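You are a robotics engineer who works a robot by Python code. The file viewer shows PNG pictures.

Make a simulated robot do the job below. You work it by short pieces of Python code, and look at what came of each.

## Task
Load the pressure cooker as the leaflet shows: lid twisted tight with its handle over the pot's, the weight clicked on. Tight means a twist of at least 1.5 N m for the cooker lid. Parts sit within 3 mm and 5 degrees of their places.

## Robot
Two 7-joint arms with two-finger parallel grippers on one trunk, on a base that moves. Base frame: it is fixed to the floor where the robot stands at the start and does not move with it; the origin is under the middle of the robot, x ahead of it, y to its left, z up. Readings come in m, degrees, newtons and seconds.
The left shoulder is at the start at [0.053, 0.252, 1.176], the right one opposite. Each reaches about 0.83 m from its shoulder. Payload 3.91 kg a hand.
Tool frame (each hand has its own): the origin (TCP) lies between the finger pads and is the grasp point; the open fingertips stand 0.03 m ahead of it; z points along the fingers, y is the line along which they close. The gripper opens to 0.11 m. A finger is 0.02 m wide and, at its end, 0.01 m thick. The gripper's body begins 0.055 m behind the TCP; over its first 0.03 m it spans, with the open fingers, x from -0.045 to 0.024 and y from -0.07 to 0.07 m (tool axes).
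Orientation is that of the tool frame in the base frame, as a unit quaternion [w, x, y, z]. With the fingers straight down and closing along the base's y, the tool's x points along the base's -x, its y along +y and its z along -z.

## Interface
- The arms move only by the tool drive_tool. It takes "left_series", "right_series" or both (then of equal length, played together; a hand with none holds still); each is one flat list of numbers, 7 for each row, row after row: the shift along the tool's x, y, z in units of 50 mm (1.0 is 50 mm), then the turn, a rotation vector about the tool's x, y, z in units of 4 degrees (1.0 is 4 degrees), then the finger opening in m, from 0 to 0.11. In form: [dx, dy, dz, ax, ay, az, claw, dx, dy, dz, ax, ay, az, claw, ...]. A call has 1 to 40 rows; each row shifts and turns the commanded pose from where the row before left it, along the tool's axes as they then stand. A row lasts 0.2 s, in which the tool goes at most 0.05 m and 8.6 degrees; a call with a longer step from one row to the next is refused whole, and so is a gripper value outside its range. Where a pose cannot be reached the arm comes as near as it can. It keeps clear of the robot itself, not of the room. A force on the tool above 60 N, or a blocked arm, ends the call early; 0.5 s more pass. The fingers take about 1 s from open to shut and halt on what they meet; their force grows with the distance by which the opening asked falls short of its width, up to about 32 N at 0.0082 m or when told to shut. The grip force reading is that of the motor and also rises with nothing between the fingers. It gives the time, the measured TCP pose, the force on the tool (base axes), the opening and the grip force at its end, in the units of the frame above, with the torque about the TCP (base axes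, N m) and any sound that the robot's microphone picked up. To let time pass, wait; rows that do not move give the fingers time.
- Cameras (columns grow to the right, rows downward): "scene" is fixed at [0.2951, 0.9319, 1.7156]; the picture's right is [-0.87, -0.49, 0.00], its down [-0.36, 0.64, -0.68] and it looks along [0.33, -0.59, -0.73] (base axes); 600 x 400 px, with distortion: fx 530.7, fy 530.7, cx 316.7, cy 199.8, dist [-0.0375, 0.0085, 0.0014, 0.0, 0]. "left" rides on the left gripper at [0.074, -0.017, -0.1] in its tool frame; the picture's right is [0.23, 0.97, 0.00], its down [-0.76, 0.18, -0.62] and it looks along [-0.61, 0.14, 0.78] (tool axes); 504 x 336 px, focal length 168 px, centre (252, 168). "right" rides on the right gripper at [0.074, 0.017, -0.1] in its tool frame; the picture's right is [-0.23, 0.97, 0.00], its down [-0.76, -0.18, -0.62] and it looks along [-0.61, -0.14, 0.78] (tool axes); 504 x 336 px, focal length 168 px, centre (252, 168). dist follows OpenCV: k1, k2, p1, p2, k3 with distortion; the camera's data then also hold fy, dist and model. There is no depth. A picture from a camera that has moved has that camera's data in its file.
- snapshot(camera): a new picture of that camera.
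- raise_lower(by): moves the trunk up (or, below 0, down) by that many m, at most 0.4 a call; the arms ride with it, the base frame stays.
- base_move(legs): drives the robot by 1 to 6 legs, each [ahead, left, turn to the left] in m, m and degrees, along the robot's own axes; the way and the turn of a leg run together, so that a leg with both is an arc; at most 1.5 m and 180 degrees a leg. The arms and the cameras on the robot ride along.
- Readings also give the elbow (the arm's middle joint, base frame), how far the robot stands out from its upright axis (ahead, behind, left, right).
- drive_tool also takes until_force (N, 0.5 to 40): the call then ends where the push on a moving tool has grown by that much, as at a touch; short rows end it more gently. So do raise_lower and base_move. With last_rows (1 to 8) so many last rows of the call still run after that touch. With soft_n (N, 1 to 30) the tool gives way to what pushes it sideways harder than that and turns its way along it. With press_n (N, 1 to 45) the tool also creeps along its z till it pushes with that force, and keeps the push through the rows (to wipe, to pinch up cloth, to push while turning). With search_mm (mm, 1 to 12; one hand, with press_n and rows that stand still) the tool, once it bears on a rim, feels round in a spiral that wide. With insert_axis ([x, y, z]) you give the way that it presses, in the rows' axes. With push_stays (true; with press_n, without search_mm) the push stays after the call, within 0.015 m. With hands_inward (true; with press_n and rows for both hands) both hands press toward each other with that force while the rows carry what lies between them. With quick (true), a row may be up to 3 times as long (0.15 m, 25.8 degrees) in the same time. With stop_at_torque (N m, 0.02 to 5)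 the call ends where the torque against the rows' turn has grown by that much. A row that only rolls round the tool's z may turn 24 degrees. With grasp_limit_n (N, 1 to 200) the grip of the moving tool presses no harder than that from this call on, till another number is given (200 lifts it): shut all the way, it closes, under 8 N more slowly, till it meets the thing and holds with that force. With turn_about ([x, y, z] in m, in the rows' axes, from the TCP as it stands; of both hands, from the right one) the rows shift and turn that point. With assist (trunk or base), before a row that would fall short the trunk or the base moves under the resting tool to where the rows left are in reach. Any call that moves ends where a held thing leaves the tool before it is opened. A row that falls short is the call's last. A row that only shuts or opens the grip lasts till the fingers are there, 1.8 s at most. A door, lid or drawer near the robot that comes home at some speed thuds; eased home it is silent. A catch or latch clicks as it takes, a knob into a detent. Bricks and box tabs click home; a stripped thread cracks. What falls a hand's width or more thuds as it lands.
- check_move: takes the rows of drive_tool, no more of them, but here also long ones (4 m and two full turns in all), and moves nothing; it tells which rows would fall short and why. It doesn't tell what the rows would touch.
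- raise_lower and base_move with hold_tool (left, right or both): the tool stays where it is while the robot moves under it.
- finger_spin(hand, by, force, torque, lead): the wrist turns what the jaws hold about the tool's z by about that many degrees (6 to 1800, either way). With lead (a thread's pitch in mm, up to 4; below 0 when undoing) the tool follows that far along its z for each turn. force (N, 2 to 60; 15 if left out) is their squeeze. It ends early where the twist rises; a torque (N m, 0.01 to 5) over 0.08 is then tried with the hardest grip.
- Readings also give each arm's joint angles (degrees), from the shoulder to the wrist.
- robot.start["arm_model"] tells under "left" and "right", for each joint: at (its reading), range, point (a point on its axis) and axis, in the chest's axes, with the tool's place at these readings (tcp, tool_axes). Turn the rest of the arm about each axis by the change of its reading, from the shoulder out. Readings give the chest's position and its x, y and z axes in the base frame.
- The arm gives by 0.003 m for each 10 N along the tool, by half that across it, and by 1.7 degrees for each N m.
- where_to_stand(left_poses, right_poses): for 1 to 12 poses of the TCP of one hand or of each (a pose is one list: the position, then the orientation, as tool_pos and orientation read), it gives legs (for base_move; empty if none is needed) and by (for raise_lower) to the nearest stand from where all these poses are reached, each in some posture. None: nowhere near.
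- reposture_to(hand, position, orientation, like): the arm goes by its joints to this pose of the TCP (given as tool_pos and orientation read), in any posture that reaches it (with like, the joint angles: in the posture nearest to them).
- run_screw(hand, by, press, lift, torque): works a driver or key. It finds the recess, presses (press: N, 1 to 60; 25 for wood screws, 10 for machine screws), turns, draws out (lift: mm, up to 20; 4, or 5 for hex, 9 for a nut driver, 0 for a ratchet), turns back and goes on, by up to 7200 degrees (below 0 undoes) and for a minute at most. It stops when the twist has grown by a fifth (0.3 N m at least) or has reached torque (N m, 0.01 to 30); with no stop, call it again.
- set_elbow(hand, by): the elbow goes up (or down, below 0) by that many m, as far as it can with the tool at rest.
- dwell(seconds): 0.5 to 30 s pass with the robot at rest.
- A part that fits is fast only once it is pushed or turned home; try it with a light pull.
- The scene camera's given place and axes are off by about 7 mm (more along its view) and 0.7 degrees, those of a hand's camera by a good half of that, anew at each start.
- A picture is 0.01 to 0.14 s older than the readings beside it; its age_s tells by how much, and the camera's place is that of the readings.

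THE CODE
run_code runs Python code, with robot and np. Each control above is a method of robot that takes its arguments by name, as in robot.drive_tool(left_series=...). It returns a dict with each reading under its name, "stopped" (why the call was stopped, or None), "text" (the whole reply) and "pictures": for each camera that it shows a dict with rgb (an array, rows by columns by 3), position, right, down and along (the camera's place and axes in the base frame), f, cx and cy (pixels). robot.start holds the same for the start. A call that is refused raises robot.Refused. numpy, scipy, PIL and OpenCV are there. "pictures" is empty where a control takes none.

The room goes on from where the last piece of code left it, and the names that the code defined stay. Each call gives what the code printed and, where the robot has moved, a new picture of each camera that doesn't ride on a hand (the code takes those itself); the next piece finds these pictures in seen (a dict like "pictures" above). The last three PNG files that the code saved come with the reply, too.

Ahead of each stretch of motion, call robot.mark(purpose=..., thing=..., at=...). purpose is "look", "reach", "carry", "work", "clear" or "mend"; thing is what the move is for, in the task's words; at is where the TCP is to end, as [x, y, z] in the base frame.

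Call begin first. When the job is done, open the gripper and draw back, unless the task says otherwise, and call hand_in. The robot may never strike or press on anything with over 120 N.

Request:
begin()

```text
The code runs in /workdir/runs/start0.
t: 0.0
left_tool_pos: [0.303, 0.3737, 1.2594]
left_orientation: [0.0, 0.0, 1.0, 0.001]
left_contact_force: [0.0, -0.2, -0.2]
left_ft_torque: [0.01, 0.0, -0.01]
left_gripper_width: 0.11
left_grasp_force: 0.0
left_joint angles: [32.0, 121.9, 24.2, 116.2, 134.4, -102.1, 35.6]
left_elbow: [0.0468, 0.5287, 1.364]
right_tool_pos: [0.2938, 0.0515, 1.2659]
right_orientation: [0.001, 0.0, 1.0, 0.0]
right_contact_force: [-0.6, 0.6, -0.3]
right_ft_torque: [-0.01, -0.01, -0.04]
right_gripper_width: 0.1099
right_grasp_force: 0.0
right_joint angles: [139.9, 1.0, -65.8, 94.7, -59.0, 109.5, -74.9]
right_elbow: [0.3466, -0.2324, 1.3388]
trunk travel left (down, up): [-0.436, 0.079]
robot x, y, heading: [0.0007, -0.002, -0.2]
stands out: [0.416, 0.28, 0.609, 0.318]
chest position: [0.0343, 0.0005, 1.1843]
chest axes: [[0.9224, 0.0, -0.3862], [0.0, 1.0, 0.0], [0.3862, 0.0, 0.9224]]
at 0 s; pictures: scene
```

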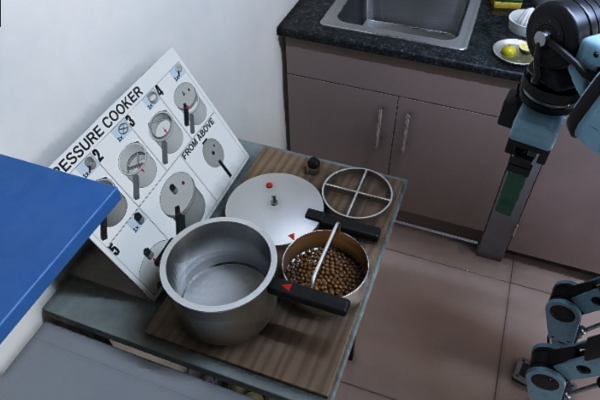

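```python
from PIL import Image
import json
print(robot.start.keys())
print(robot.start['arm_model'])
for c in ['scene','left','right']:
    r=robot.snapshot(camera=c)
    p=r['pictures'][c]
    print(c,{k:v for k,v in p.items() if k!='rgb'})
    im=Image.fromarray(p['rgb']); im=im.resize((im.width*3,im.height*3),Image.LANCZOS); im.save(f'{c}0.png')
```

```text
dict_keys(['stopped', 'text', 't', 'left_tool_pos', 'left_orientation', 'left_contact_force', 'left_ft_torque', 'left_gripper_width', 'left_grasp_force', 'left_joint angles', 'left_elbow', 'right_tool_pos', 'right_orientation', 'right_contact_force', 'right_ft_torque', 'right_gripper_width', 'right_grasp_force', 'right_joint angles', 'right_elbow', 'trunk travel left (down, up)', 'robot x, y, heading', 'stands out', 'chest position', 'chest axes', 'pictures', 'arm_model'])
{'left': {'at': [31.96, 121.86, 24.16, 116.2, 134.35, -102.07, 35.57], 'range': [[-66.0, 170.0], [-23.0, 147.0], [-147.0, 147.0], [2.0, 144.0], [-164.0, 164.0], [-115.0, 115.0], [-172.0, 172.0]], 'point': [[0.02, 0.182, 0.0], [0.02, 0.252, 0.0], [-0.0079, 0.3368, 0.0447], [-0.0553, 0.5282, 0.1724], [0.0092, 0.4923, 0.2439], [0.1456, 0.3735, 0.3484], [0.1669, 0.3735, 0.2977]], 'axis': [[0.0, -1.0, 0.0], [0.8485, 0.0, 0.5293], [0.2794, -0.8493, -0.4478], [0.7574, 0.4816, -0.441], [-0.6529, 0.5688, -0.5002], [-0.5365, -0.8134, -0.2246], [-0.3863, 0.0001, 0.9224]], 'slides': [False, False, False, False, False, False, False], 'tcp': [0.219, 0.3734, 0.1731], 'tool_axes': [[-0.9224, 0.0, -0.3863], [0.0, 1.0, -0.0001], [0.3863, -0.0001, -0.9224]]}, 'right': {'at': [139.93, 1.03, -65.76, 94.66, -58.98, 109.49, -74.91], 'range': [[-66.0, 170.0], [-23.0, 147.0], [-147.0, 147.0], [2.0, 144.0], [-164.0, 164.0], [-115.0, 115.0], [-172.0, 172.0]], 'point': [[0.02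, -0.182, 0.0], [0.02, -0.252, 0.0], [0.0843, -0.2538, 0.0764], [0.2251, -0.2307, 0.2629], [0.2087, -0.1395, 0.3075], [0.1346, 0.0506, 0.3522], [0.1558, 0.0507, 0.3015]], 'axis': [[0.0, -1.0, 0.0], [0.7652, 0.0, -0.6438], [0.6437, -0.018, 0.7651], [-0.7025, -0.4105, 0.5813], [-0.3549, 0.9101, 0.2139], [-0.8907, -0.2596, -0.3732], [0.3863, 0.0007, -0.9224]], 'slides': [False, False, False, False, False, False, False], 'tcp': [0.208, 0.0508, 0.1769], 'tool_axes': [[-0.9224, 0.0008, -0.3863], [0.0004, 1.0, 0.001], [0.3863, 0.0007, -0.9224]]}}
scene {'position': array([0.2951, 0.9319, 1.7156]), 'right': array([-0.872 , -0.4895,  0.    ]), 'down': array([-0.3585,  0.6386, -0.6809]), 'along': array([ 0.3333, -0.5937, -0.7324]), 'f': 530.7, 'cx': 316.7, 'cy': 199.8, 'fy': 530.7, 'dist': array([-0.0375,  0.0085,  0.0014,  0.    ,  0.    ]), 'model': 'radial', 'age_s': 0.109}
left {'position': array([0.2297, 0.3559, 1.358 ]), 'right': array([-0.2275,  0.9737, -0.0013]), 'down': array([0.7612, 0.1788, 0.6234]), 'along': array([ 0.6072,  0.1408, -0.782 ]), 'f': 167.6, 'cx': 252.0, 'cy': 168.0, 'age_s': 0.118}
right {'position': array([0.2219, 0.0675, 1.3673]), 'right': array([0.2282, 0.9736, 0.0012]), 'down': array([ 0.7622, -0.1795,  0.622 ]), 'along': array([ 0.6058, -0.1411, -0.783 ]), 'f': 167.6, 'cx': 252.0, 'cy': 168.0, 'age_s': 0.112}
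at 0 s; pictures: scene0.png, left0.png, right0.png
```

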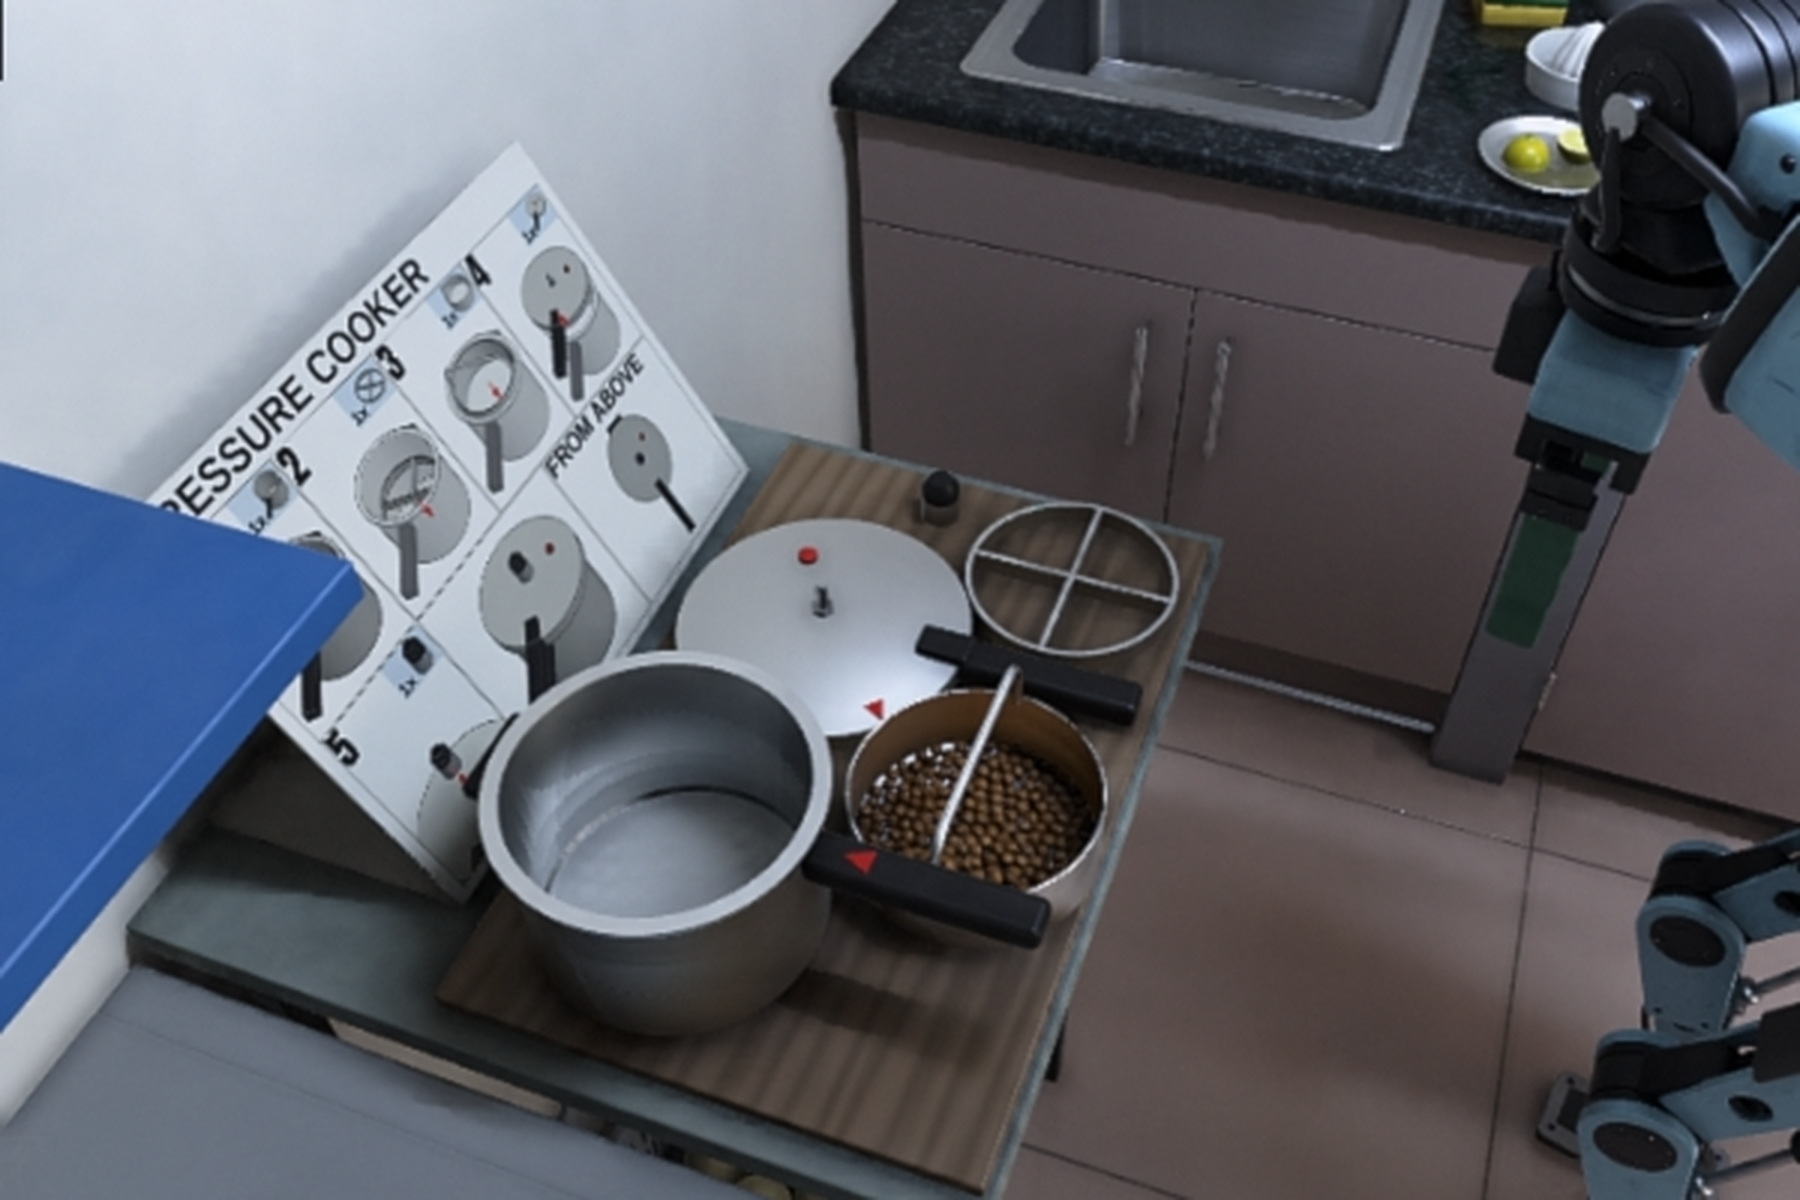

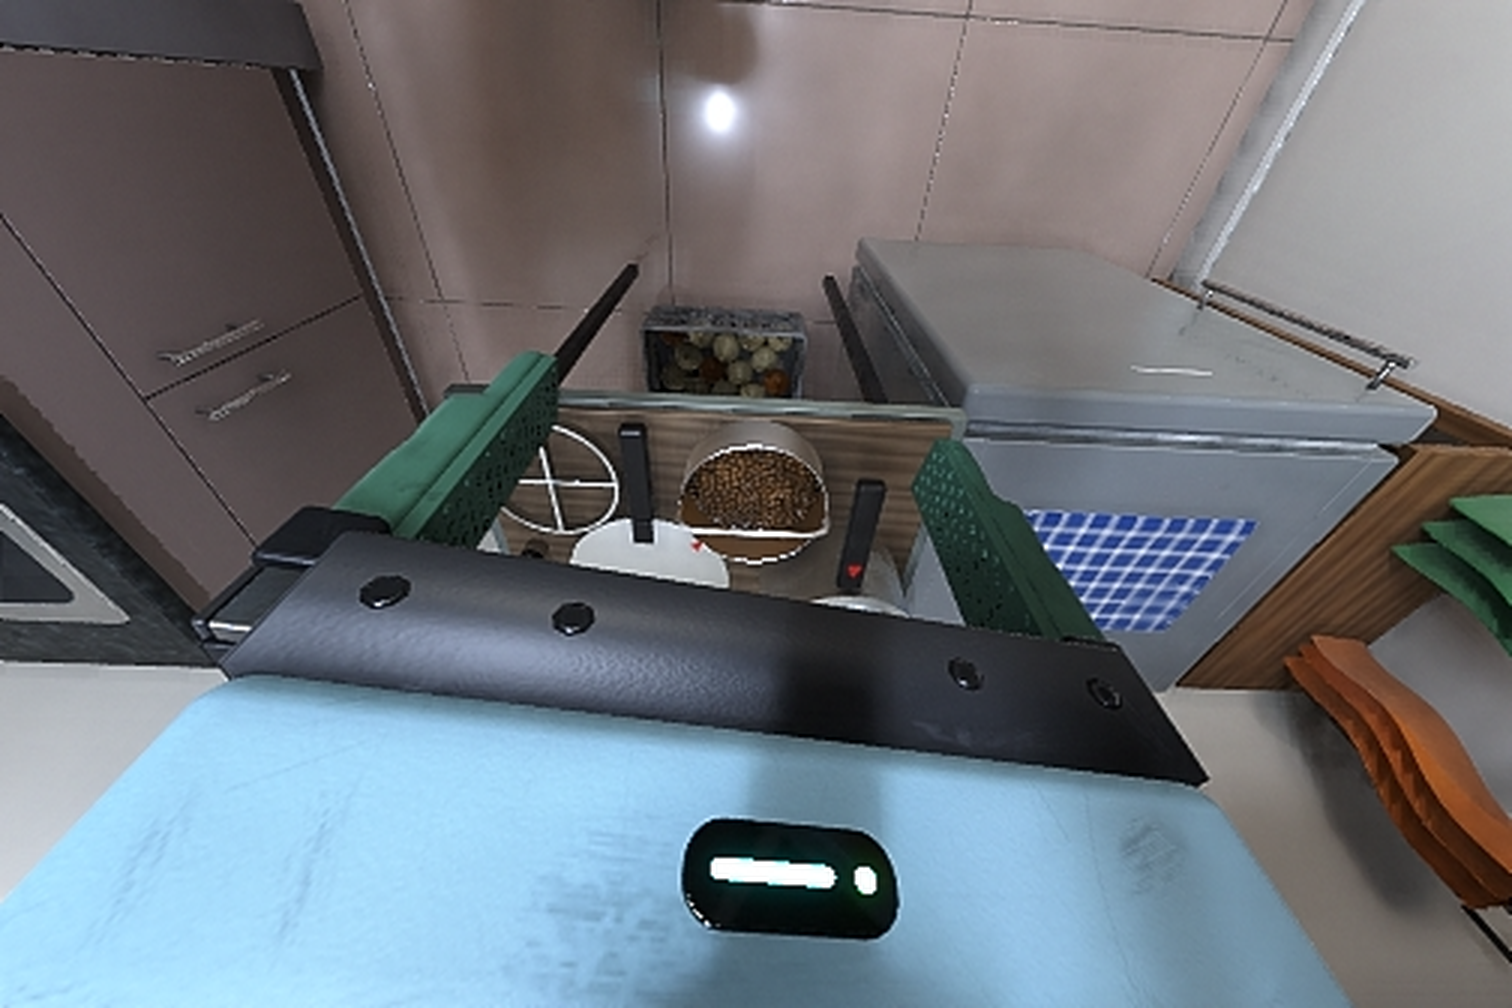

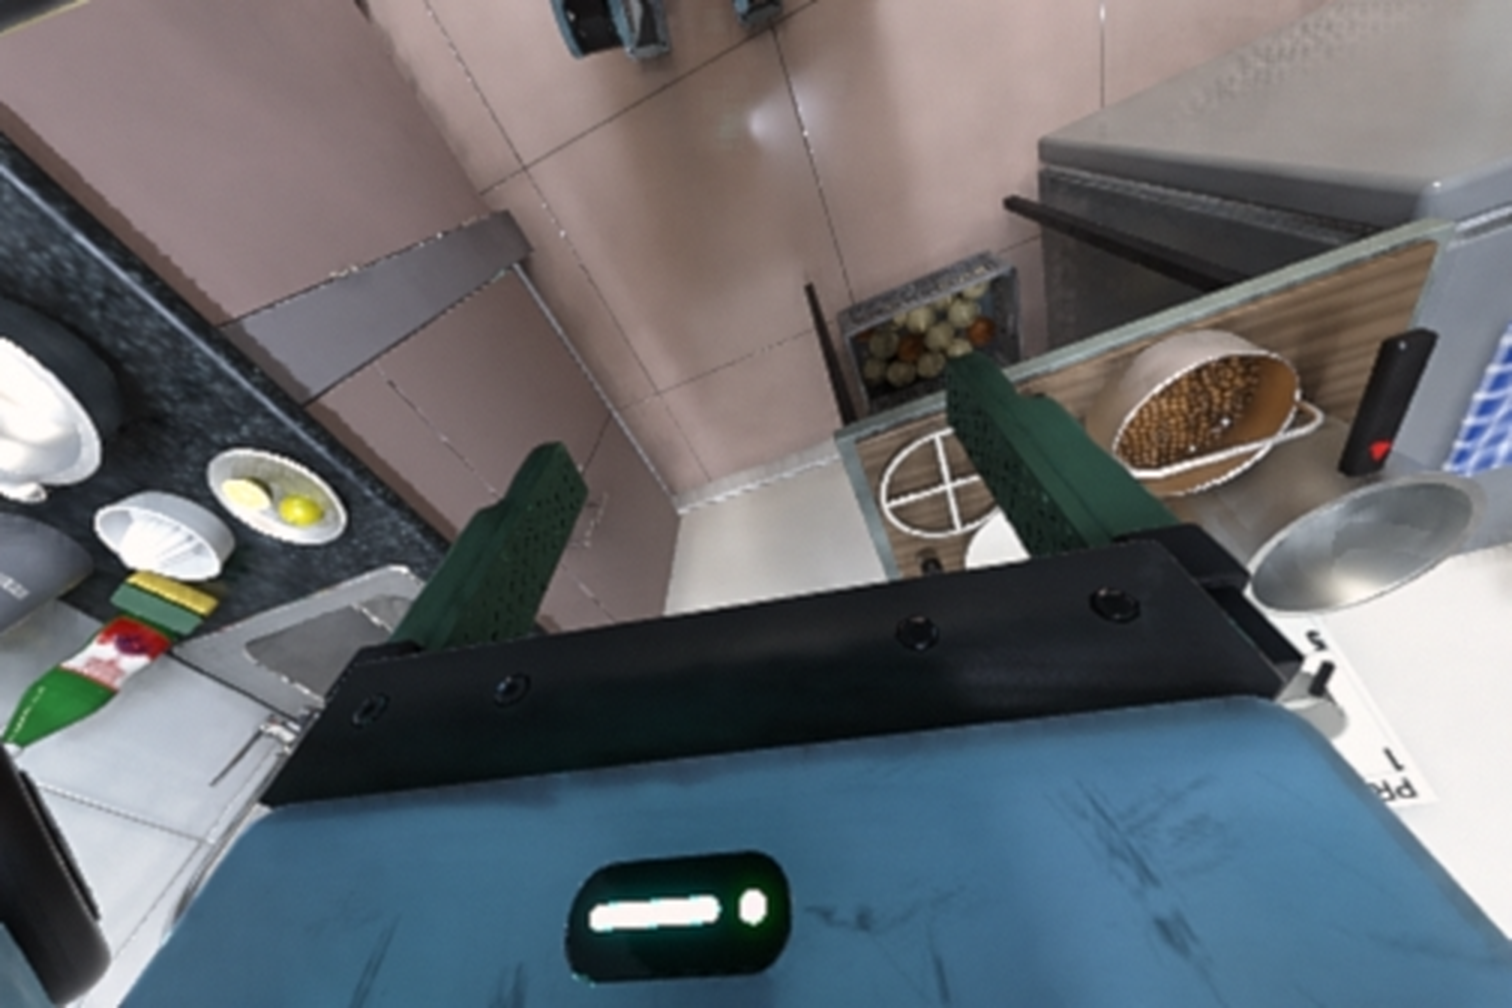

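```python
import cv2
def avg(c,n=8):
    ps=[robot.snapshot(camera=c)['pictures'][c] for _ in range(n)]
    p=dict(ps[0]); p['rgb']=np.mean([q['rgb'].astype(float) for q in ps],0).round().astype(np.uint8); return p
S0=avg('scene',12); L0=avg('left',4); R0=avg('right',4)
def ray(p,u,v):
    x=(u-p['cx'])/p['f']; y=(v-p['cy'])/p.get('fy',p['f'])
    if 'dist' in p:
        K=np.array([[p['f'],0,p['cx']],[0,p['fy'],p['cy']],[0,0,1]])
        x,y=cv2.undistortPoints(np.array([[[u,v]]],float),K,np.array(p['dist'],float))[0,0]
    d=np.array(p['along'])+x*np.array(p['right'])+y*np.array(p['down'])
    return np.array(p['position']),d/np.linalg.norm(d)
def proj(p,X):
    X=np.atleast_2d(X)-np.array(p['position'])
    z=X@np.array(p['along']); x=X@np.array(p['right'])/z; y=X@np.array(p['down'])/z
    if 'dist' in p:
        k1,k2,p1,p2,k3=p['dist']; r2=x*x+y*y; g=1+k1*r2+k2*r2*r2
        x,y=x*g+2*p1*x*y+p2*(r2+2*x*x), y*g+p1*(r2+2*y*y)+2*p2*x*y
    return np.stack([p['cx']+p['f']*x,p['cy']+p.get('fy',p['f'])*y],1)
def atz(p,u,v,z):
    o,d=ray(p,u,v); return o+d*(z-o[2])/d[2]
def tri(obs):
    A=np.zeros((3,3));b=np.zeros(3)
    rs=[ray(*o) for o in obs]
    for o,d in rs:
        M=np.eye(3)-np.outer(d,d);A+=M;b+=M@o
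    X=np.linalg.solve(A,b)
    return X,[round(float(np.linalg.norm(np.cross(X-o,d))),4) for o,d in rs]
def crop(p,x0,y0,x1,y1,s,name,grid=None):
    im=cv2.resize(p['rgb'][y0:y1,x0:x1],None,fx=s,fy=s,interpolation=cv2.INTER_CUBIC)
    if grid:
        im=im.copy()
        for x in range((x0//grid+1)*grid,x1,grid):
            X=int((x-x0+.5)*s); cv2.line(im,(X,0),(X,12),(255,255,0),1); cv2.putText(im,str(x),(X+2,22),0,.4,(255,255,0),1)
        for y in range((y0//grid+1)*grid,y1,grid):
            Y=int((y-y0+.5)*s); cv2.line(im,(0,Y),(12,Y),(255,255,0),1); cv2.putText(im,str(y),(14,Y+4),0,.4,(255,255,0),1)
    Image.fromarray(im).save(name)
src=np.float32([[35,187],[172,47],[250,156],[152,301]])
dst=np.float32([[50,50],[1550,50],[1550,1000],[50,1000]])
H=cv2.getPerspectiveTransform(src,dst)
Image.fromarray(cv2.warpPerspective(S0['rgb'],H,(1600,1050),flags=cv2.INTER_CUBIC)).save('leaf.png')
crop(S0,140,130,420,370,6,'c1.png',20)
```

```text
at 0 s; pictures: leaf.png, c1.png
```

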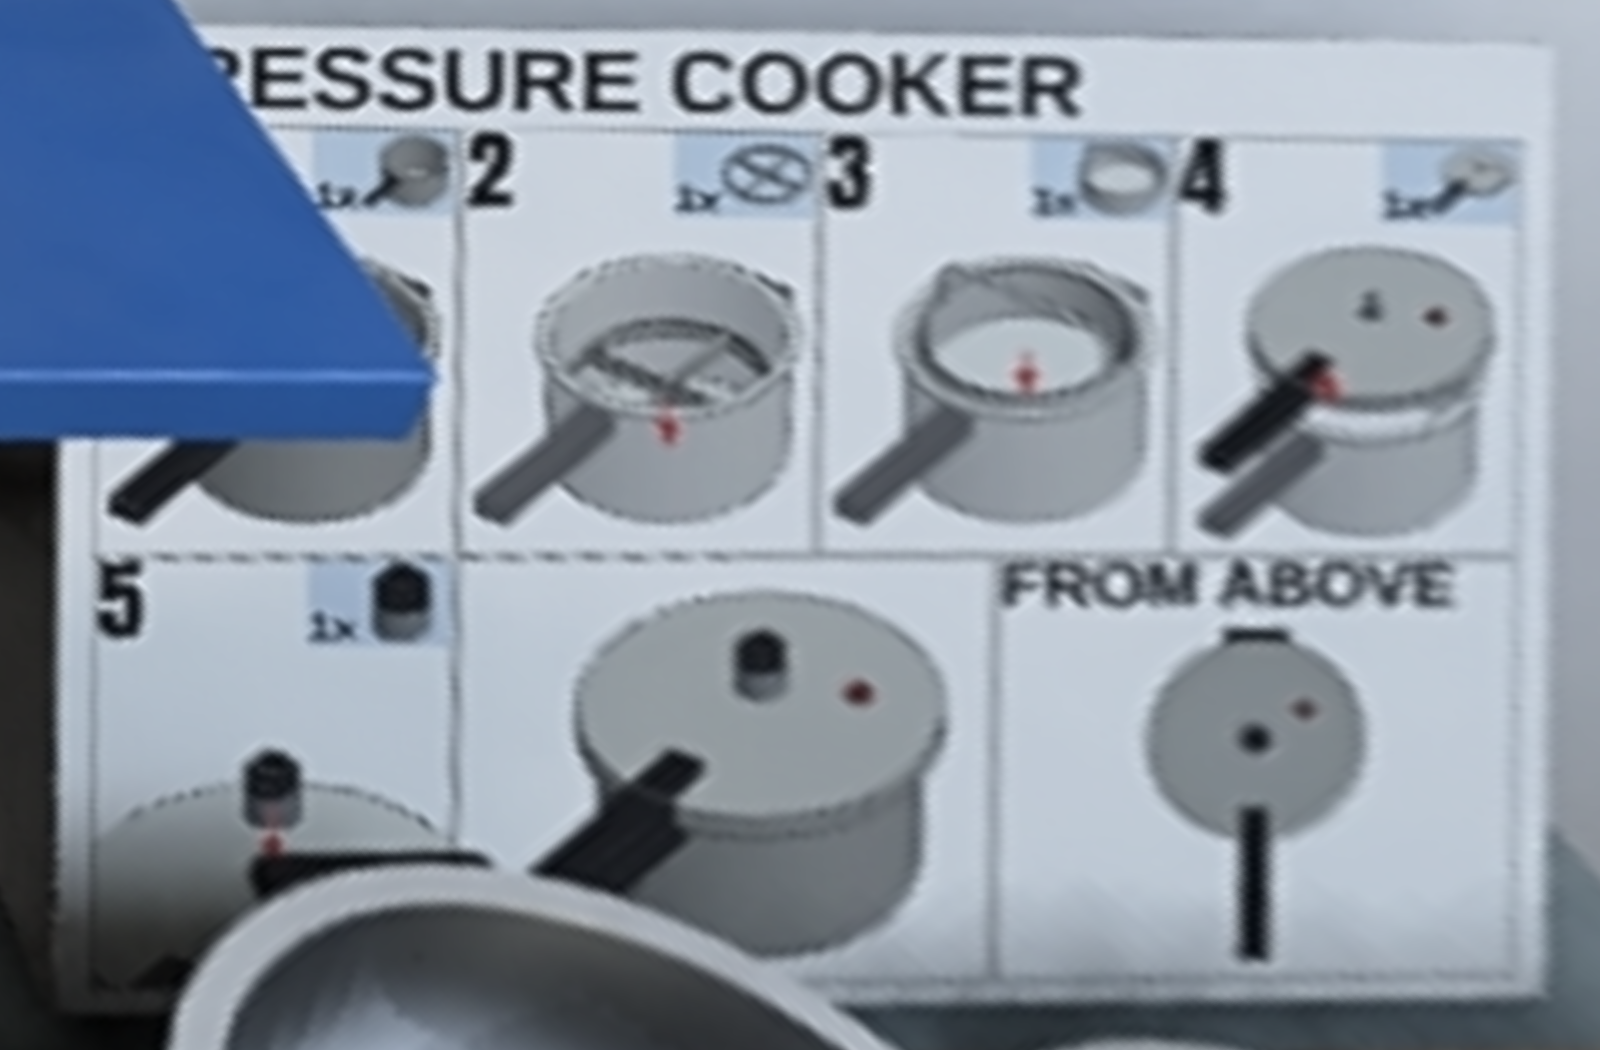

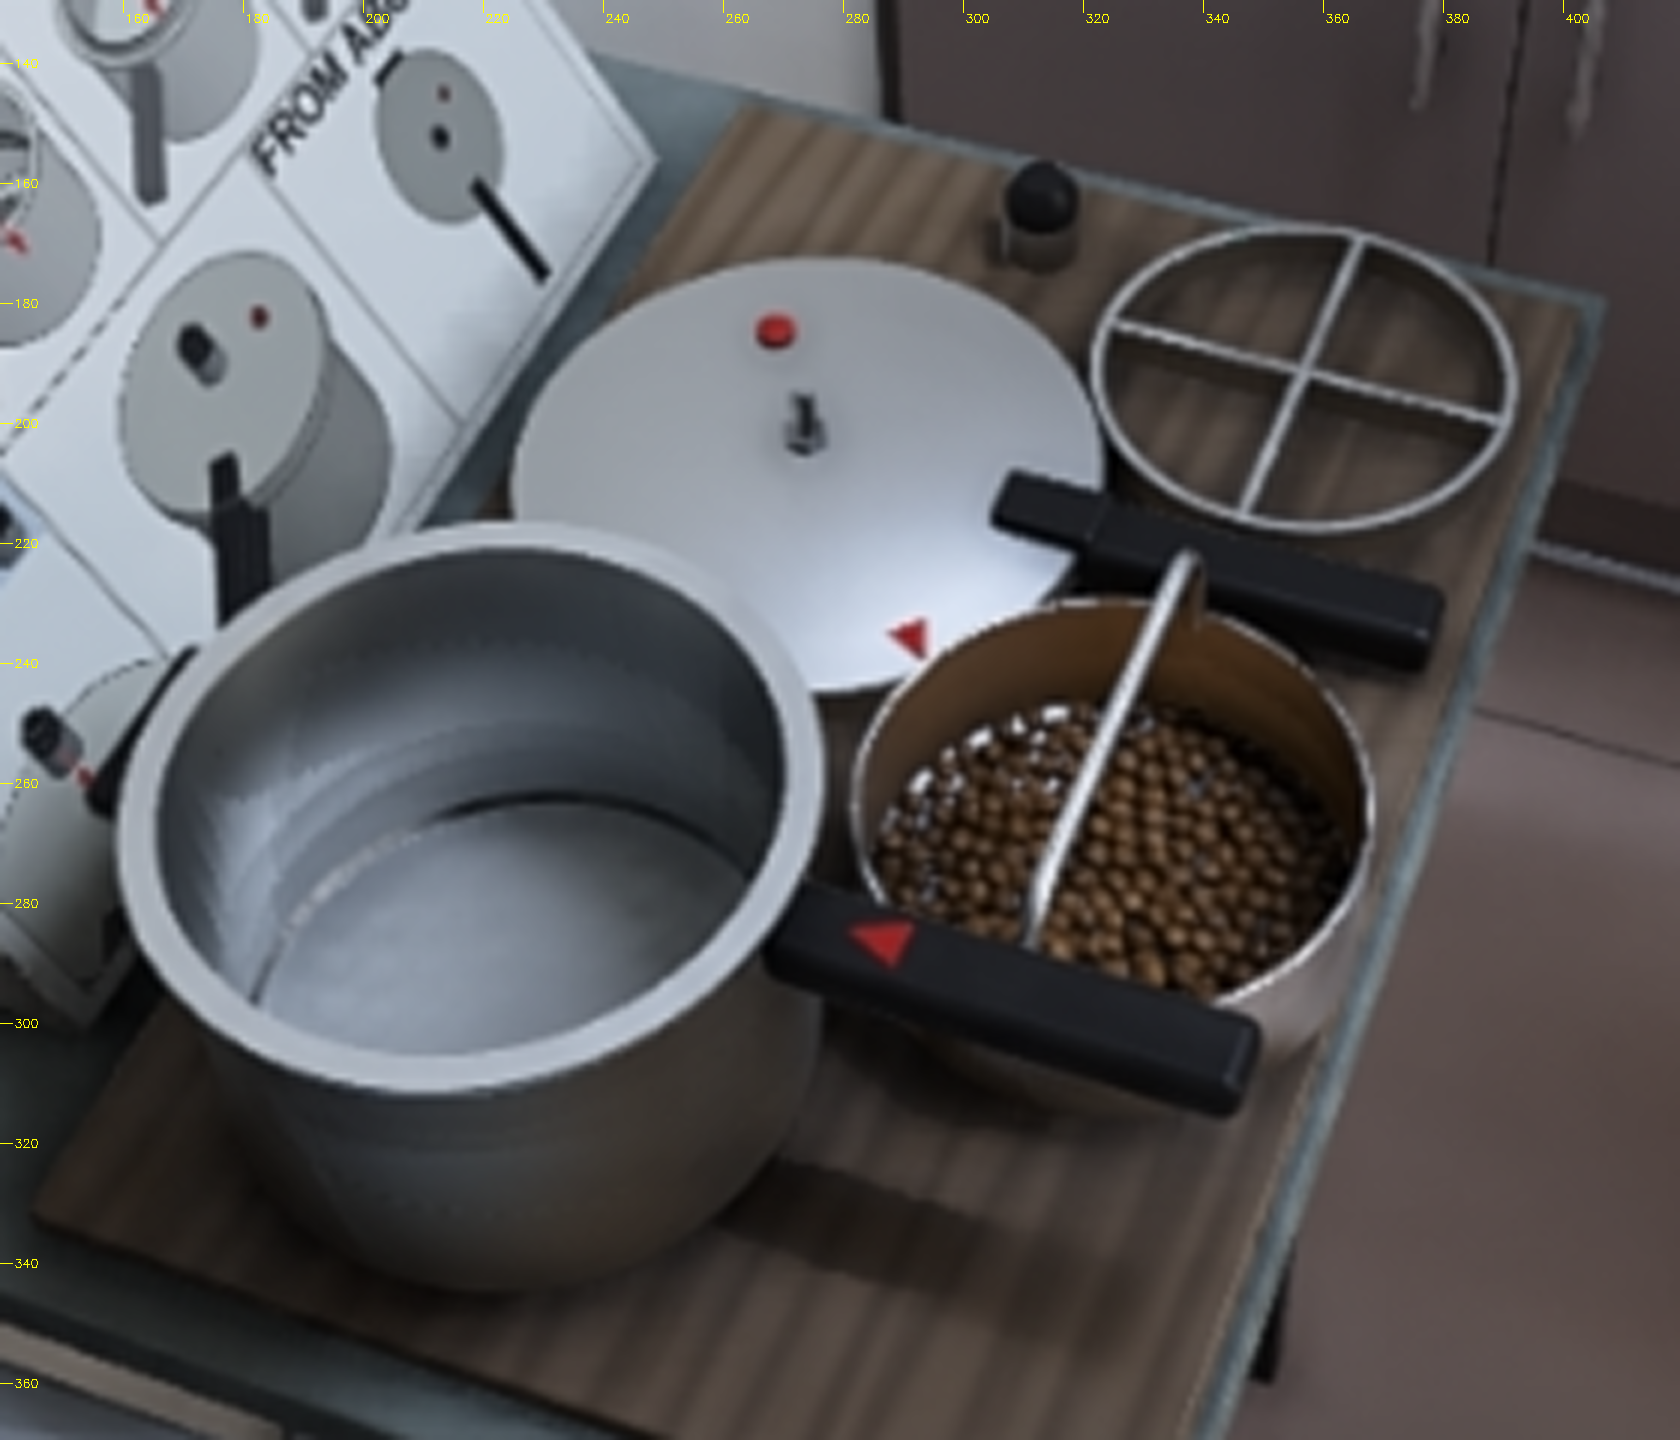

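```python
crop(L0,150,120,330,220,9,'c1.png',10)
crop(R0,270,60,504,240,7,'c2.png',10)
```

```text
at 0 s; pictures: c1.png, c2.png
```

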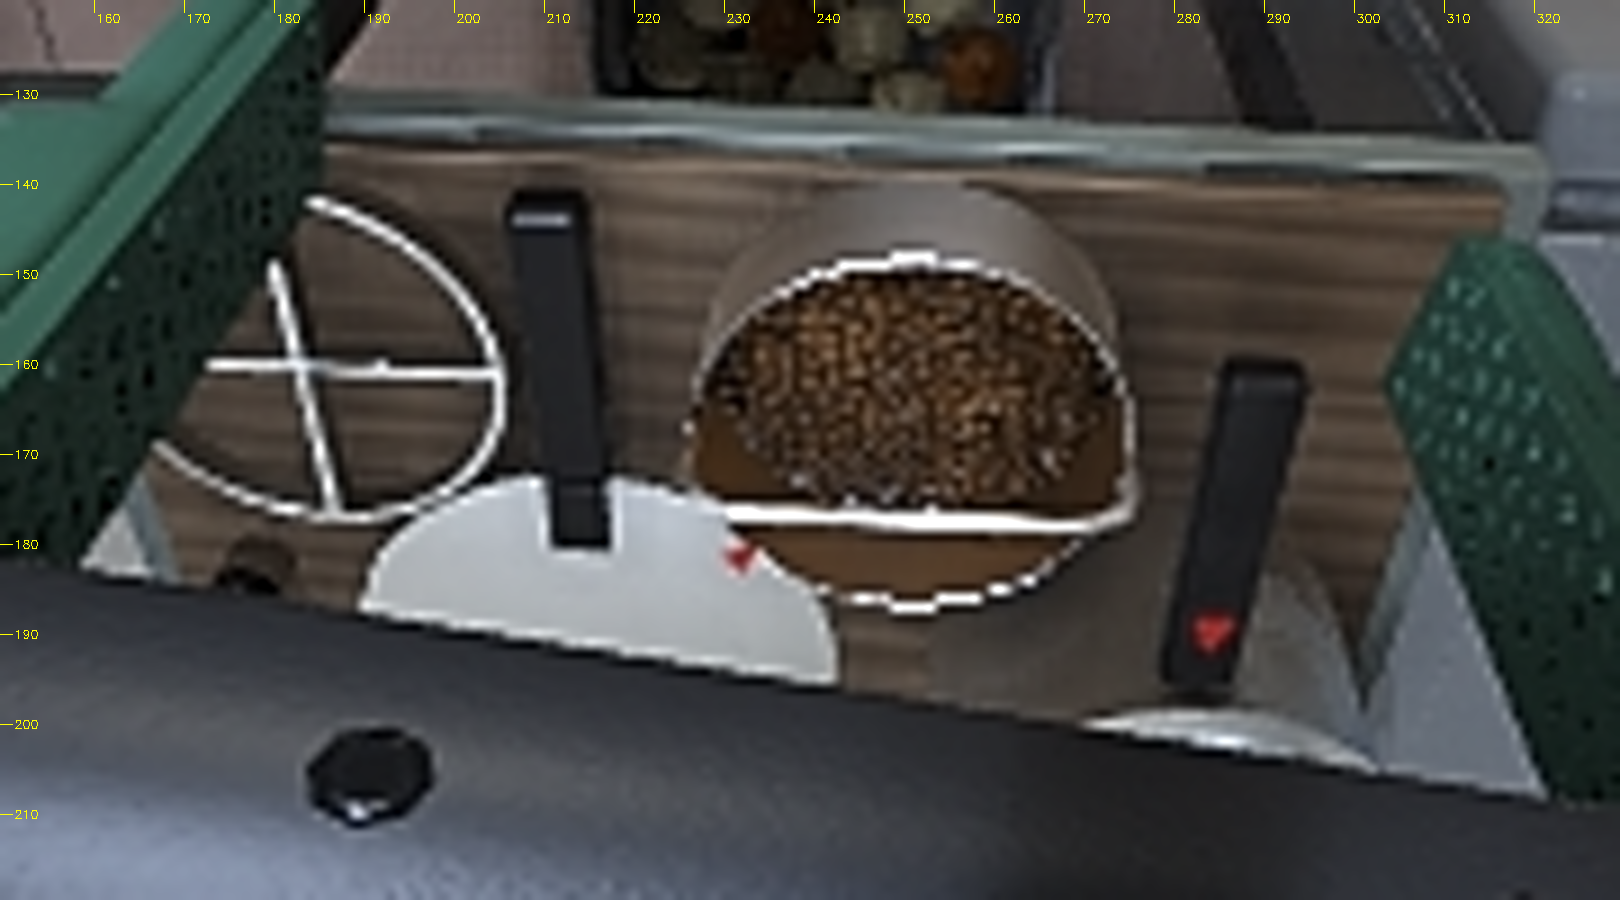

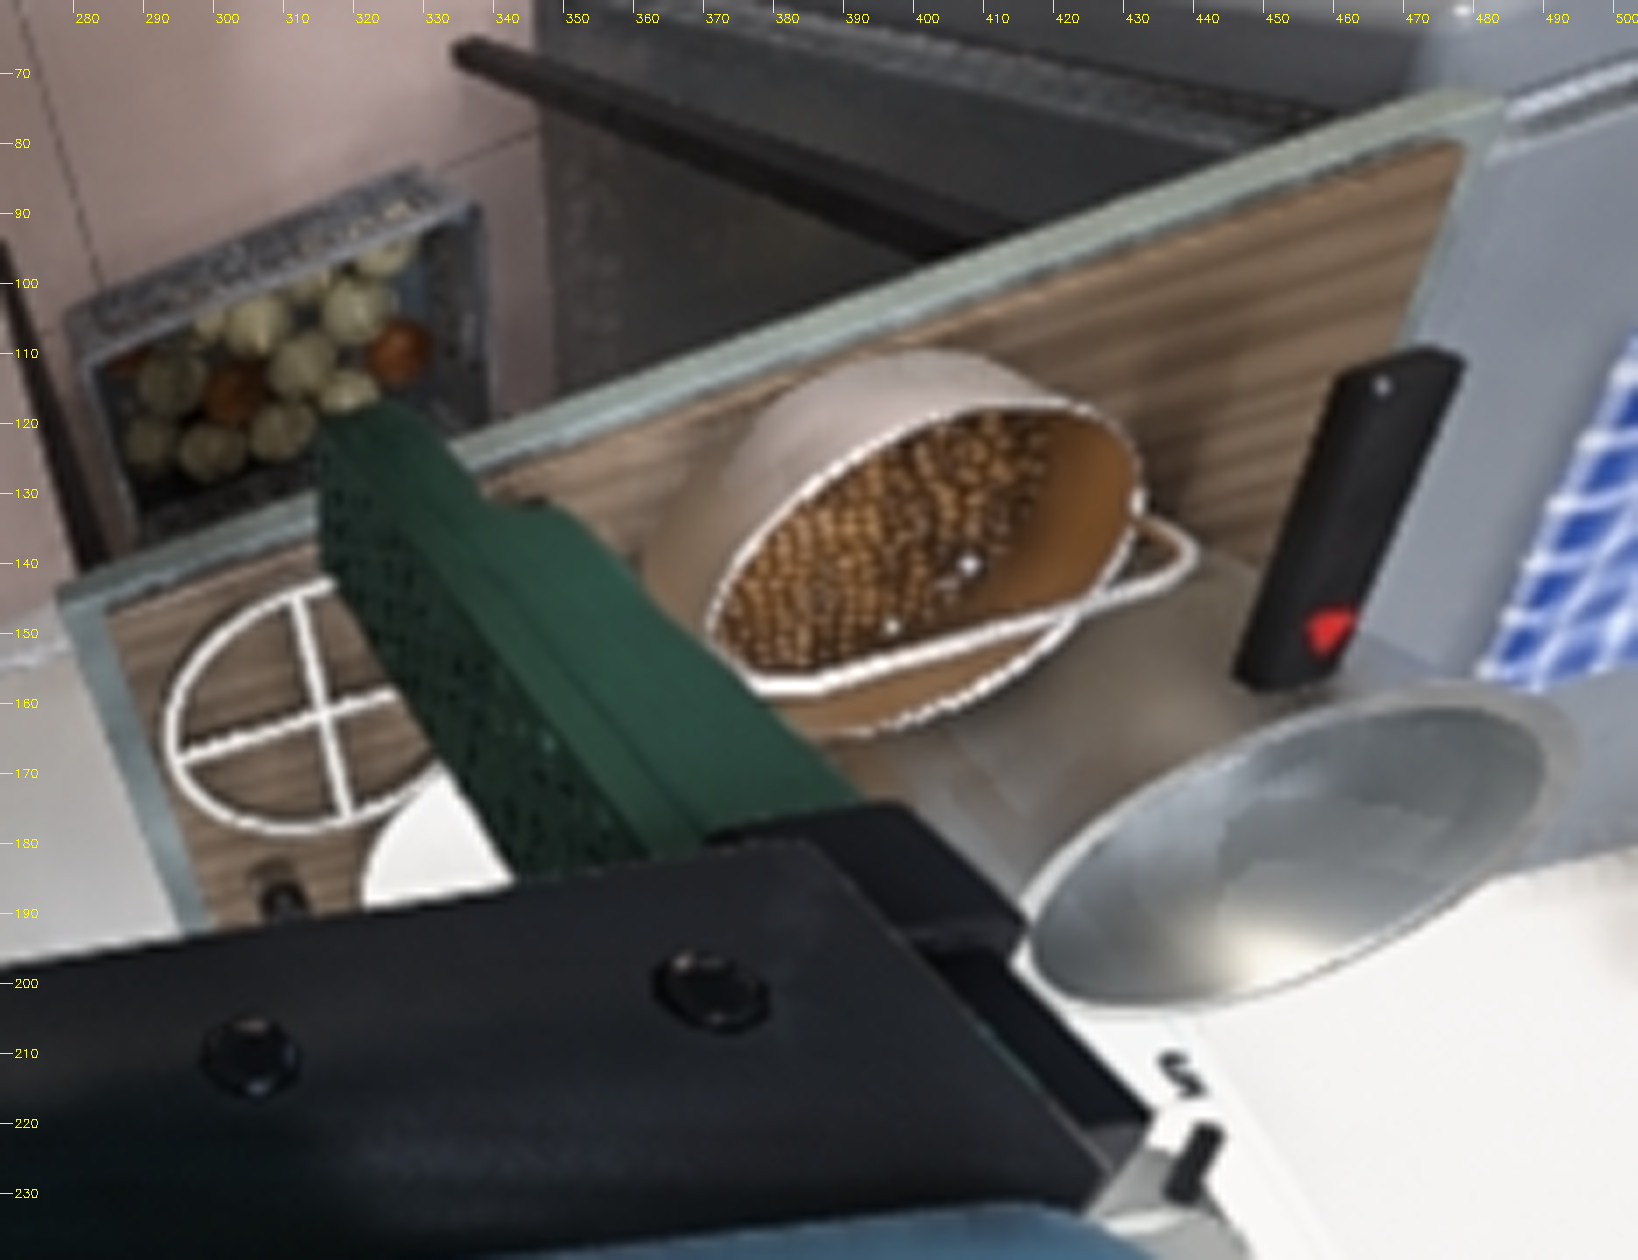

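```python
np.set_printoptions(precision=4,suppress=True,linewidth=160)
s=lambda X,Y:(S0,140+X/6,130+Y/6)
l=lambda X,Y:(L0,150+X/9,120+Y/9)
r_=lambda X,Y:(R0,270+X/7,60+Y/7)
F0={'potmark':[s(885,942),l(1212,632),r_(1329,629)],
'lidmark':[s(912,637),l(739,557)],
'trivc':[s(1303,373),l(302,367),r_(323,714)],
'triv-x':[s(1507,423),r_(297,592)],
'triv+x':[s(1104,324),l(335,516),r_(348,820)],
'triv-y':[s(1362,236),r_(175,763)],
'triv+y':[s(1243,520),l(500,375)],
'boardc':[s(1582,312),r_(105,612)],
'boardc2':[(S0,987/3,1190/3),l(1505,187),r_(1463,143)],
'tabc':[s(1605,300),r_(57,600)],
'wt':[s(1042,190),r_(284,905)],
'lidh_in':[s(1003,492),l(581,549)],
'lidh_end':[s(1432,615),l(543,218)],
'poth_end':[s(1243,1052),l(1264,380),r_(1420,375)],
}
for k,v in F0.items(): print(k,*tri(v))
```

```text
potmark [0.5706 0.5385 0.9983] [0.0017, 0.0006, 0.0013]
lidmark [0.6604 0.3815 0.9046] [0.0018, 0.0018]
trivc [0.6057 0.2064 0.9001] [0.0038, 0.0015, 0.0024]
triv-x [0.5316 0.1942 0.8999] [0.0025, 0.0025]
triv+x [0.6792 0.2189 0.9008] [0.0044, 0.0017, 0.0027]
triv-y [0.6177 0.1329 0.9007] [0.0039, 0.0039]
triv+y [0.5907 0.2802 0.9015] [0.0024, 0.0024]
boardc [0.5361 0.1094 0.8784] [0.0025, 0.0025]
boardc2 [0.4456 0.6215 0.883 ] [0.0011, 0.0034, 0.0024]
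tabc [0.5334 0.0879 0.8659] [0.0012, 0.0012]
wt [0.7249 0.1818 0.9125] [0.0019, 0.0019]
lidh_in [0.6621 0.3187 0.9135] [0.0018, 0.0018]
lidh_end [0.5157 0.2913 0.9067] [0.0021, 0.0021]
poth_end [0.4707 0.52   0.9942] [0.0008, 0.0022, 0.0018]
at 0 s; pictures: none, as the robot has not moved
```

```python
from scipy.optimize import least_squares
def fitcirc(obs,x0,fixz=None):
    def f(x):
        z=x[2] if fixz is None else fixz
        return [np.linalg.norm(atz(*o,z)[:2]-x[:2])-x[3] for o in obs]
    r=least_squares(f,x0); 
    if fixz is not None: r.x[2]=fixz
    return r.x,np.round(r.fun*1000,1)
pot_out=[s(118,850),s(500,521),s(825,770),s(430,1093),s(200,1005),s(700,1000),s(200,650),s(700,572),r_(1012,965),r_(1150,1011),r_(1581,745),r_(1450,684),r_(1200,748),l(1200,709)]
pot_in=[s(157,840),s(500,547),s(785,780),s(430,1057),r_(1028,940),r_(1545,760),r_(1450,707),r_(1150,1005)]
print('potout',*fitcirc(pot_out,[.7,.56,1.02,.1]))
print('potin',*fitcirc(pot_in,[.7,.56,1.02,.1]))
pan=[s(856,810),s(1100,599),s(1371,810),s(1230,1000),s(950,645),s(1300,675),r_(710,630),r_(1020,403),r_(1139,490),r_(850,735),r_(850,460),l(920,259),l(1130,430),l(915,607),l(692,420)]
print('pan',*fitcirc(pan,[.55,.43,.96,.08]))
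lid=[s(510,480),s(830,256),s(1105,450),s(830,693),s(620,322),s(1020,315),s(1050,583),l(368,590),l(575,476),l(836,660),r_(363,885),r_(420,797)]
print('lid',*fitcirc(lid,[.74,.33,.90,.1]))
tv=[s(1098,365),s(1300,230),s(1513,385),s(1310,527),l(500,390),l(335,516),l(320,203),r_(171,725),r_(295,828),r_(297,592)]
print('triv',*fitcirc(tv,[.6,.2,.90,.08]))
for z in [.90,.905,.91]: print('vent base',atz(*s(805,437),z))
for z in [.92,.925,.93]: print('vent top',atz(*s(803,395),z))
for z in [.98,.99,1.0,1.01]: print('bail',z,atz(*s(1180,570),z),atz(*s(1047,870),z),atz(*l(760,514),z),atz(*l(1080,526),z),atz(*r_(820,685),z),atz(*r_(1170,578),z))
def ortho(p,z,x0,x1,y0,y1,res,name):
    xs=np.arange(x1,x0,-res); ys=np.arange(y1,y0,-res)
    Y,X=np.meshgrid(ys,xs); uv=proj(p,np.stack([X.ravel(),Y.ravel(),np.full(X.size,z)],1)).astype(np.float32)-.5
    im=cv2.remap(p['rgb'],uv[:,0].reshape(X.shape),uv[:,1].reshape(X.shape),cv2.INTER_CUBIC)
    g=.05 if x1-x0>.25 else .01
    for x in np.arange(np.ceil(x0/g)*g,x1,g):
        v=int(round((x1-x)/res)); cv2.line(im,(0,v),(15,v),(255,255,0),1); cv2.putText(im,'%.2f'%x,(17,v+4),0,.4,(255,255,0),1)
    for y in np.arange(np.ceil(y0/g)*g,y1,g):
        u=int(round((y1-y)/res)); cv2.line(im,(u,0),(u,15),(255,255,0),1); cv2.putText(im,'%.2f'%y,(u-12,27),0,.4,(255,255,0),1)
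    if name: Image.fromarray(im).save(name)
    return im
_=ortho(S0,.9,.4,1.1,0,.8,.0006,'o.png')
```

```text
potout [0.6877 0.5591 1.0123 0.0952] [ 0.6  0.6  0.4  0.6 -1.4  0.3  1.  -0.8 -1.  -0.6  1.  -2.5  1.8  0. ]
potin [0.6892 0.5589 1.0131 0.0857] [-1.4 -1.7  0.4  1.1  1.   0.4 -1.2  1.5]
pan [0.5598 0.4317 0.9423 0.0775] [-2.4 -1.8  1.2  2.1 -2.6 -2.4  0.6 -1.1 -0.2  3.8 -0.9  1.3 -1.7  2.1  2. ]
lid [0.7316 0.3323 0.9027 0.1008] [ 1.2 -0.2  1.8  1.7 -3.4  0.1 -0.5  0.6 -2.7  0.1  4.6 -3.2]
triv [0.6053 0.2073 0.9012 0.0741] [-3.3 -5.2  2.3  2.5 -2.   2.1 -1.5  2.   4.1 -1. ]
vent base [0.7395 0.3218 0.9   ]
vent base [0.7367 0.3255 0.905 ]
vent base [0.734  0.3292 0.91  ]
vent top [0.7397 0.3205 0.92  ]
vent top [0.7369 0.3243 0.925 ]
vent top [0.7341 0.3282 0.93  ]
bail 0.98 [0.5678 0.3723 0.98  ] [0.549  0.4871 0.98  ] [0.5695 0.3804 0.98  ] [0.5502 0.4864 0.98  ] [0.5733 0.3769 0.98  ] [0.55   0.4926 0.98  ]
bail 0.99 [0.5641 0.3799 0.99  ] [0.5456 0.4932 0.99  ] [0.5605 0.3798 0.99  ] [0.5417 0.4829 0.99  ] [0.5642 0.3689 0.99  ] [0.5416 0.4817 0.99  ]
bail 1.0 [0.5604 0.3875 1.    ] [0.5421 0.4992 1.    ] [0.5515 0.3791 1.    ] [0.5332 0.4794 1.    ] [0.5551 0.3609 1.    ] [0.5331 0.4707 1.    ]
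bail 1.01 [0.5567 0.3951 1.01  ] [0.5387 0.5053 1.01  ] [0.5425 0.3785 1.01  ] [0.5248 0.476  1.01  ] [0.5461 0.3529 1.01  ] [0.5246 0.4597 1.01  ]
at 0 s; pictures: o.png
```

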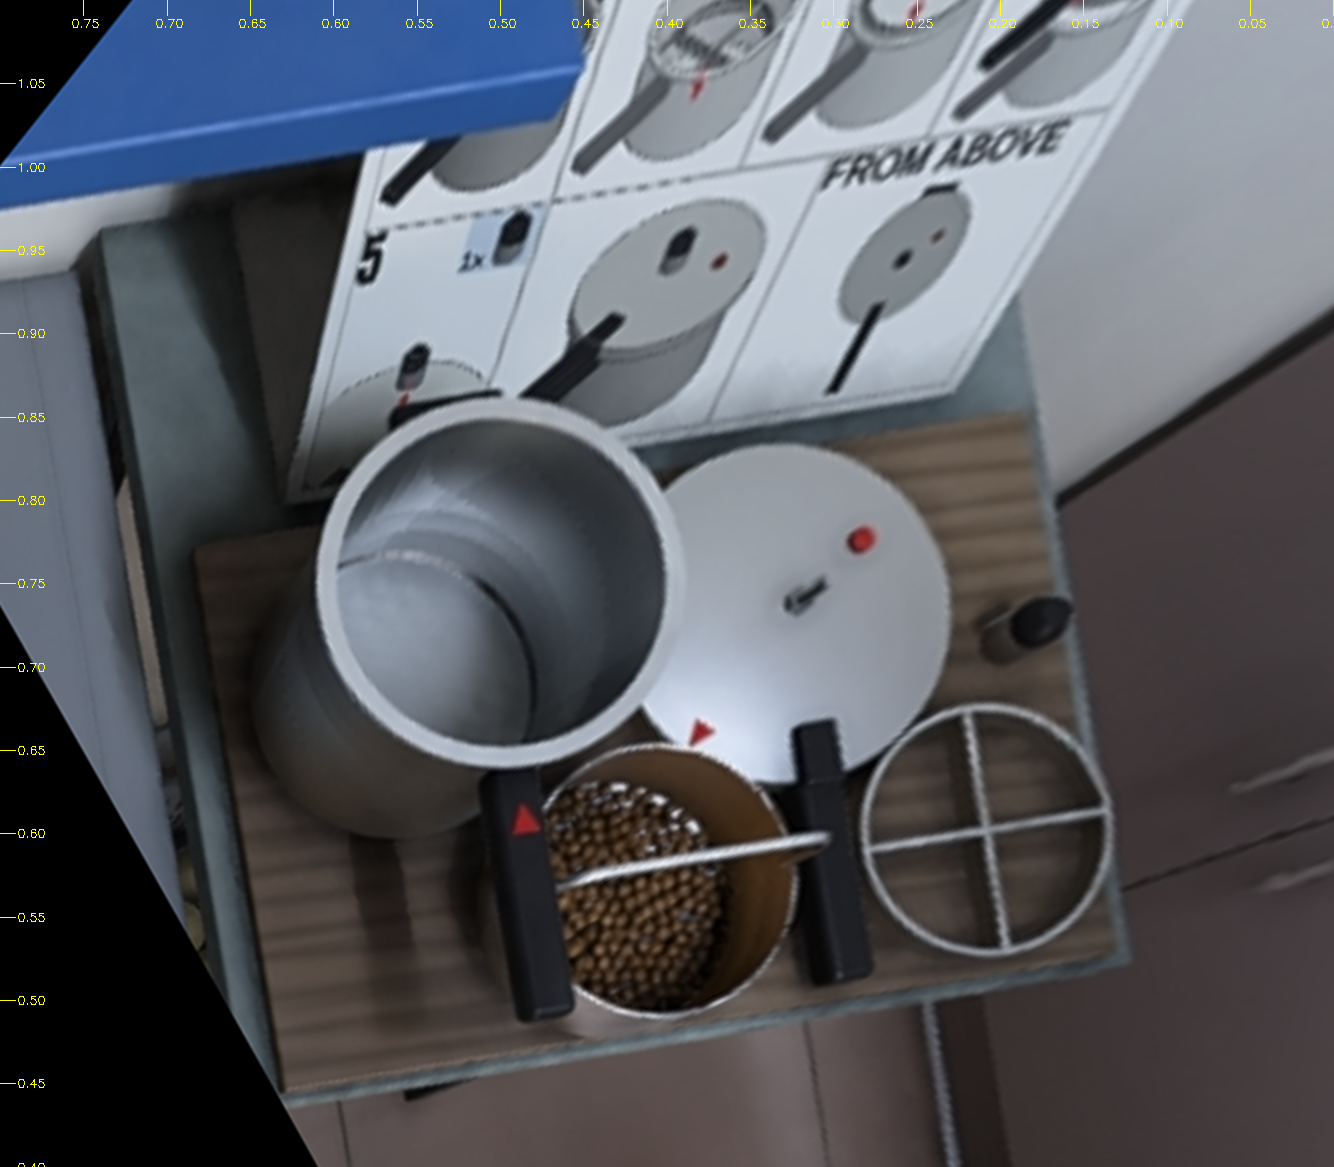

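```python
from scipy.spatial.transform import Rotation as Rot
def q2R(q): return Rot.from_quat([q[1],q[2],q[3],q[0]]).as_matrix()
def R2q(R):
    q=Rot.from_matrix(R).as_quat(); return [float(q[3]),float(q[0]),float(q[1]),float(q[2])]
def overlay(p,pts,x0,y0,x1,y1,s,name,labels=None,rad=2):
    im=cv2.resize(p['rgb'][y0:y1,x0:x1],None,fx=s,fy=s,interpolation=cv2.INTER_CUBIC).copy()
    pts=np.atleast_2d(pts)
    for i,(u,v) in enumerate(proj(p,pts)):
        if (pts[i]-p['position'])@p['along']<=0: continue
        if abs(u)>3000 or abs(v)>3000: continue
        c=(int((u-x0)*s),int((v-y0)*s)); cv2.circle(im,c,rad,(255,0,255),-1)
        if labels: cv2.putText(im,labels[i],c,0,.5,(255,0,0),1)
    Image.fromarray(im).save(name)
zs=np.arange(1.0,1.65,.05); P=np.array([atz(S0,118,188,z) for z in zs]); print(P)
overlay(L0,P,0,0,504,336,3,'c1.png',['%.2f'%z for z in zs])
overlay(R0,P,0,0,504,336,3,'c2.png',['%.2f'%z for z in zs])
Rl=q2R(robot.start['left_orientation']); pl=np.array(robot.start['left_tool_pos'])
G=[[x,y,z] for x in(-.045,.024) for y in (-.07,.07) for z in (-.055,-.085)]+[[.074,-.017,-.1],[0,0,0],[0,.055,.03],[0,-.055,.03]]
overlay(S0,pl+np.array(G)@Rl.T,440,0,600,280,5,'c3.png',[str(i) for i in range(12)],3)
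```

```text
[[0.9633 0.5089 1.    ]
 [0.9166 0.5384 1.05  ]
 [0.87   0.568  1.1   ]
 [0.8233 0.5976 1.15  ]
 [0.7766 0.6271 1.2   ]
 [0.7299 0.6567 1.25  ]
 [0.6832 0.6862 1.3   ]
 [0.6365 0.7158 1.35  ]
 [0.5898 0.7453 1.4   ]
 [0.5431 0.7749 1.45  ]
 [0.4964 0.8045 1.5   ]
 [0.4497 0.834  1.55  ]
 [0.403  0.8636 1.6   ]]
at 0 s; pictures: c1.png, c2.png, c3.png
```

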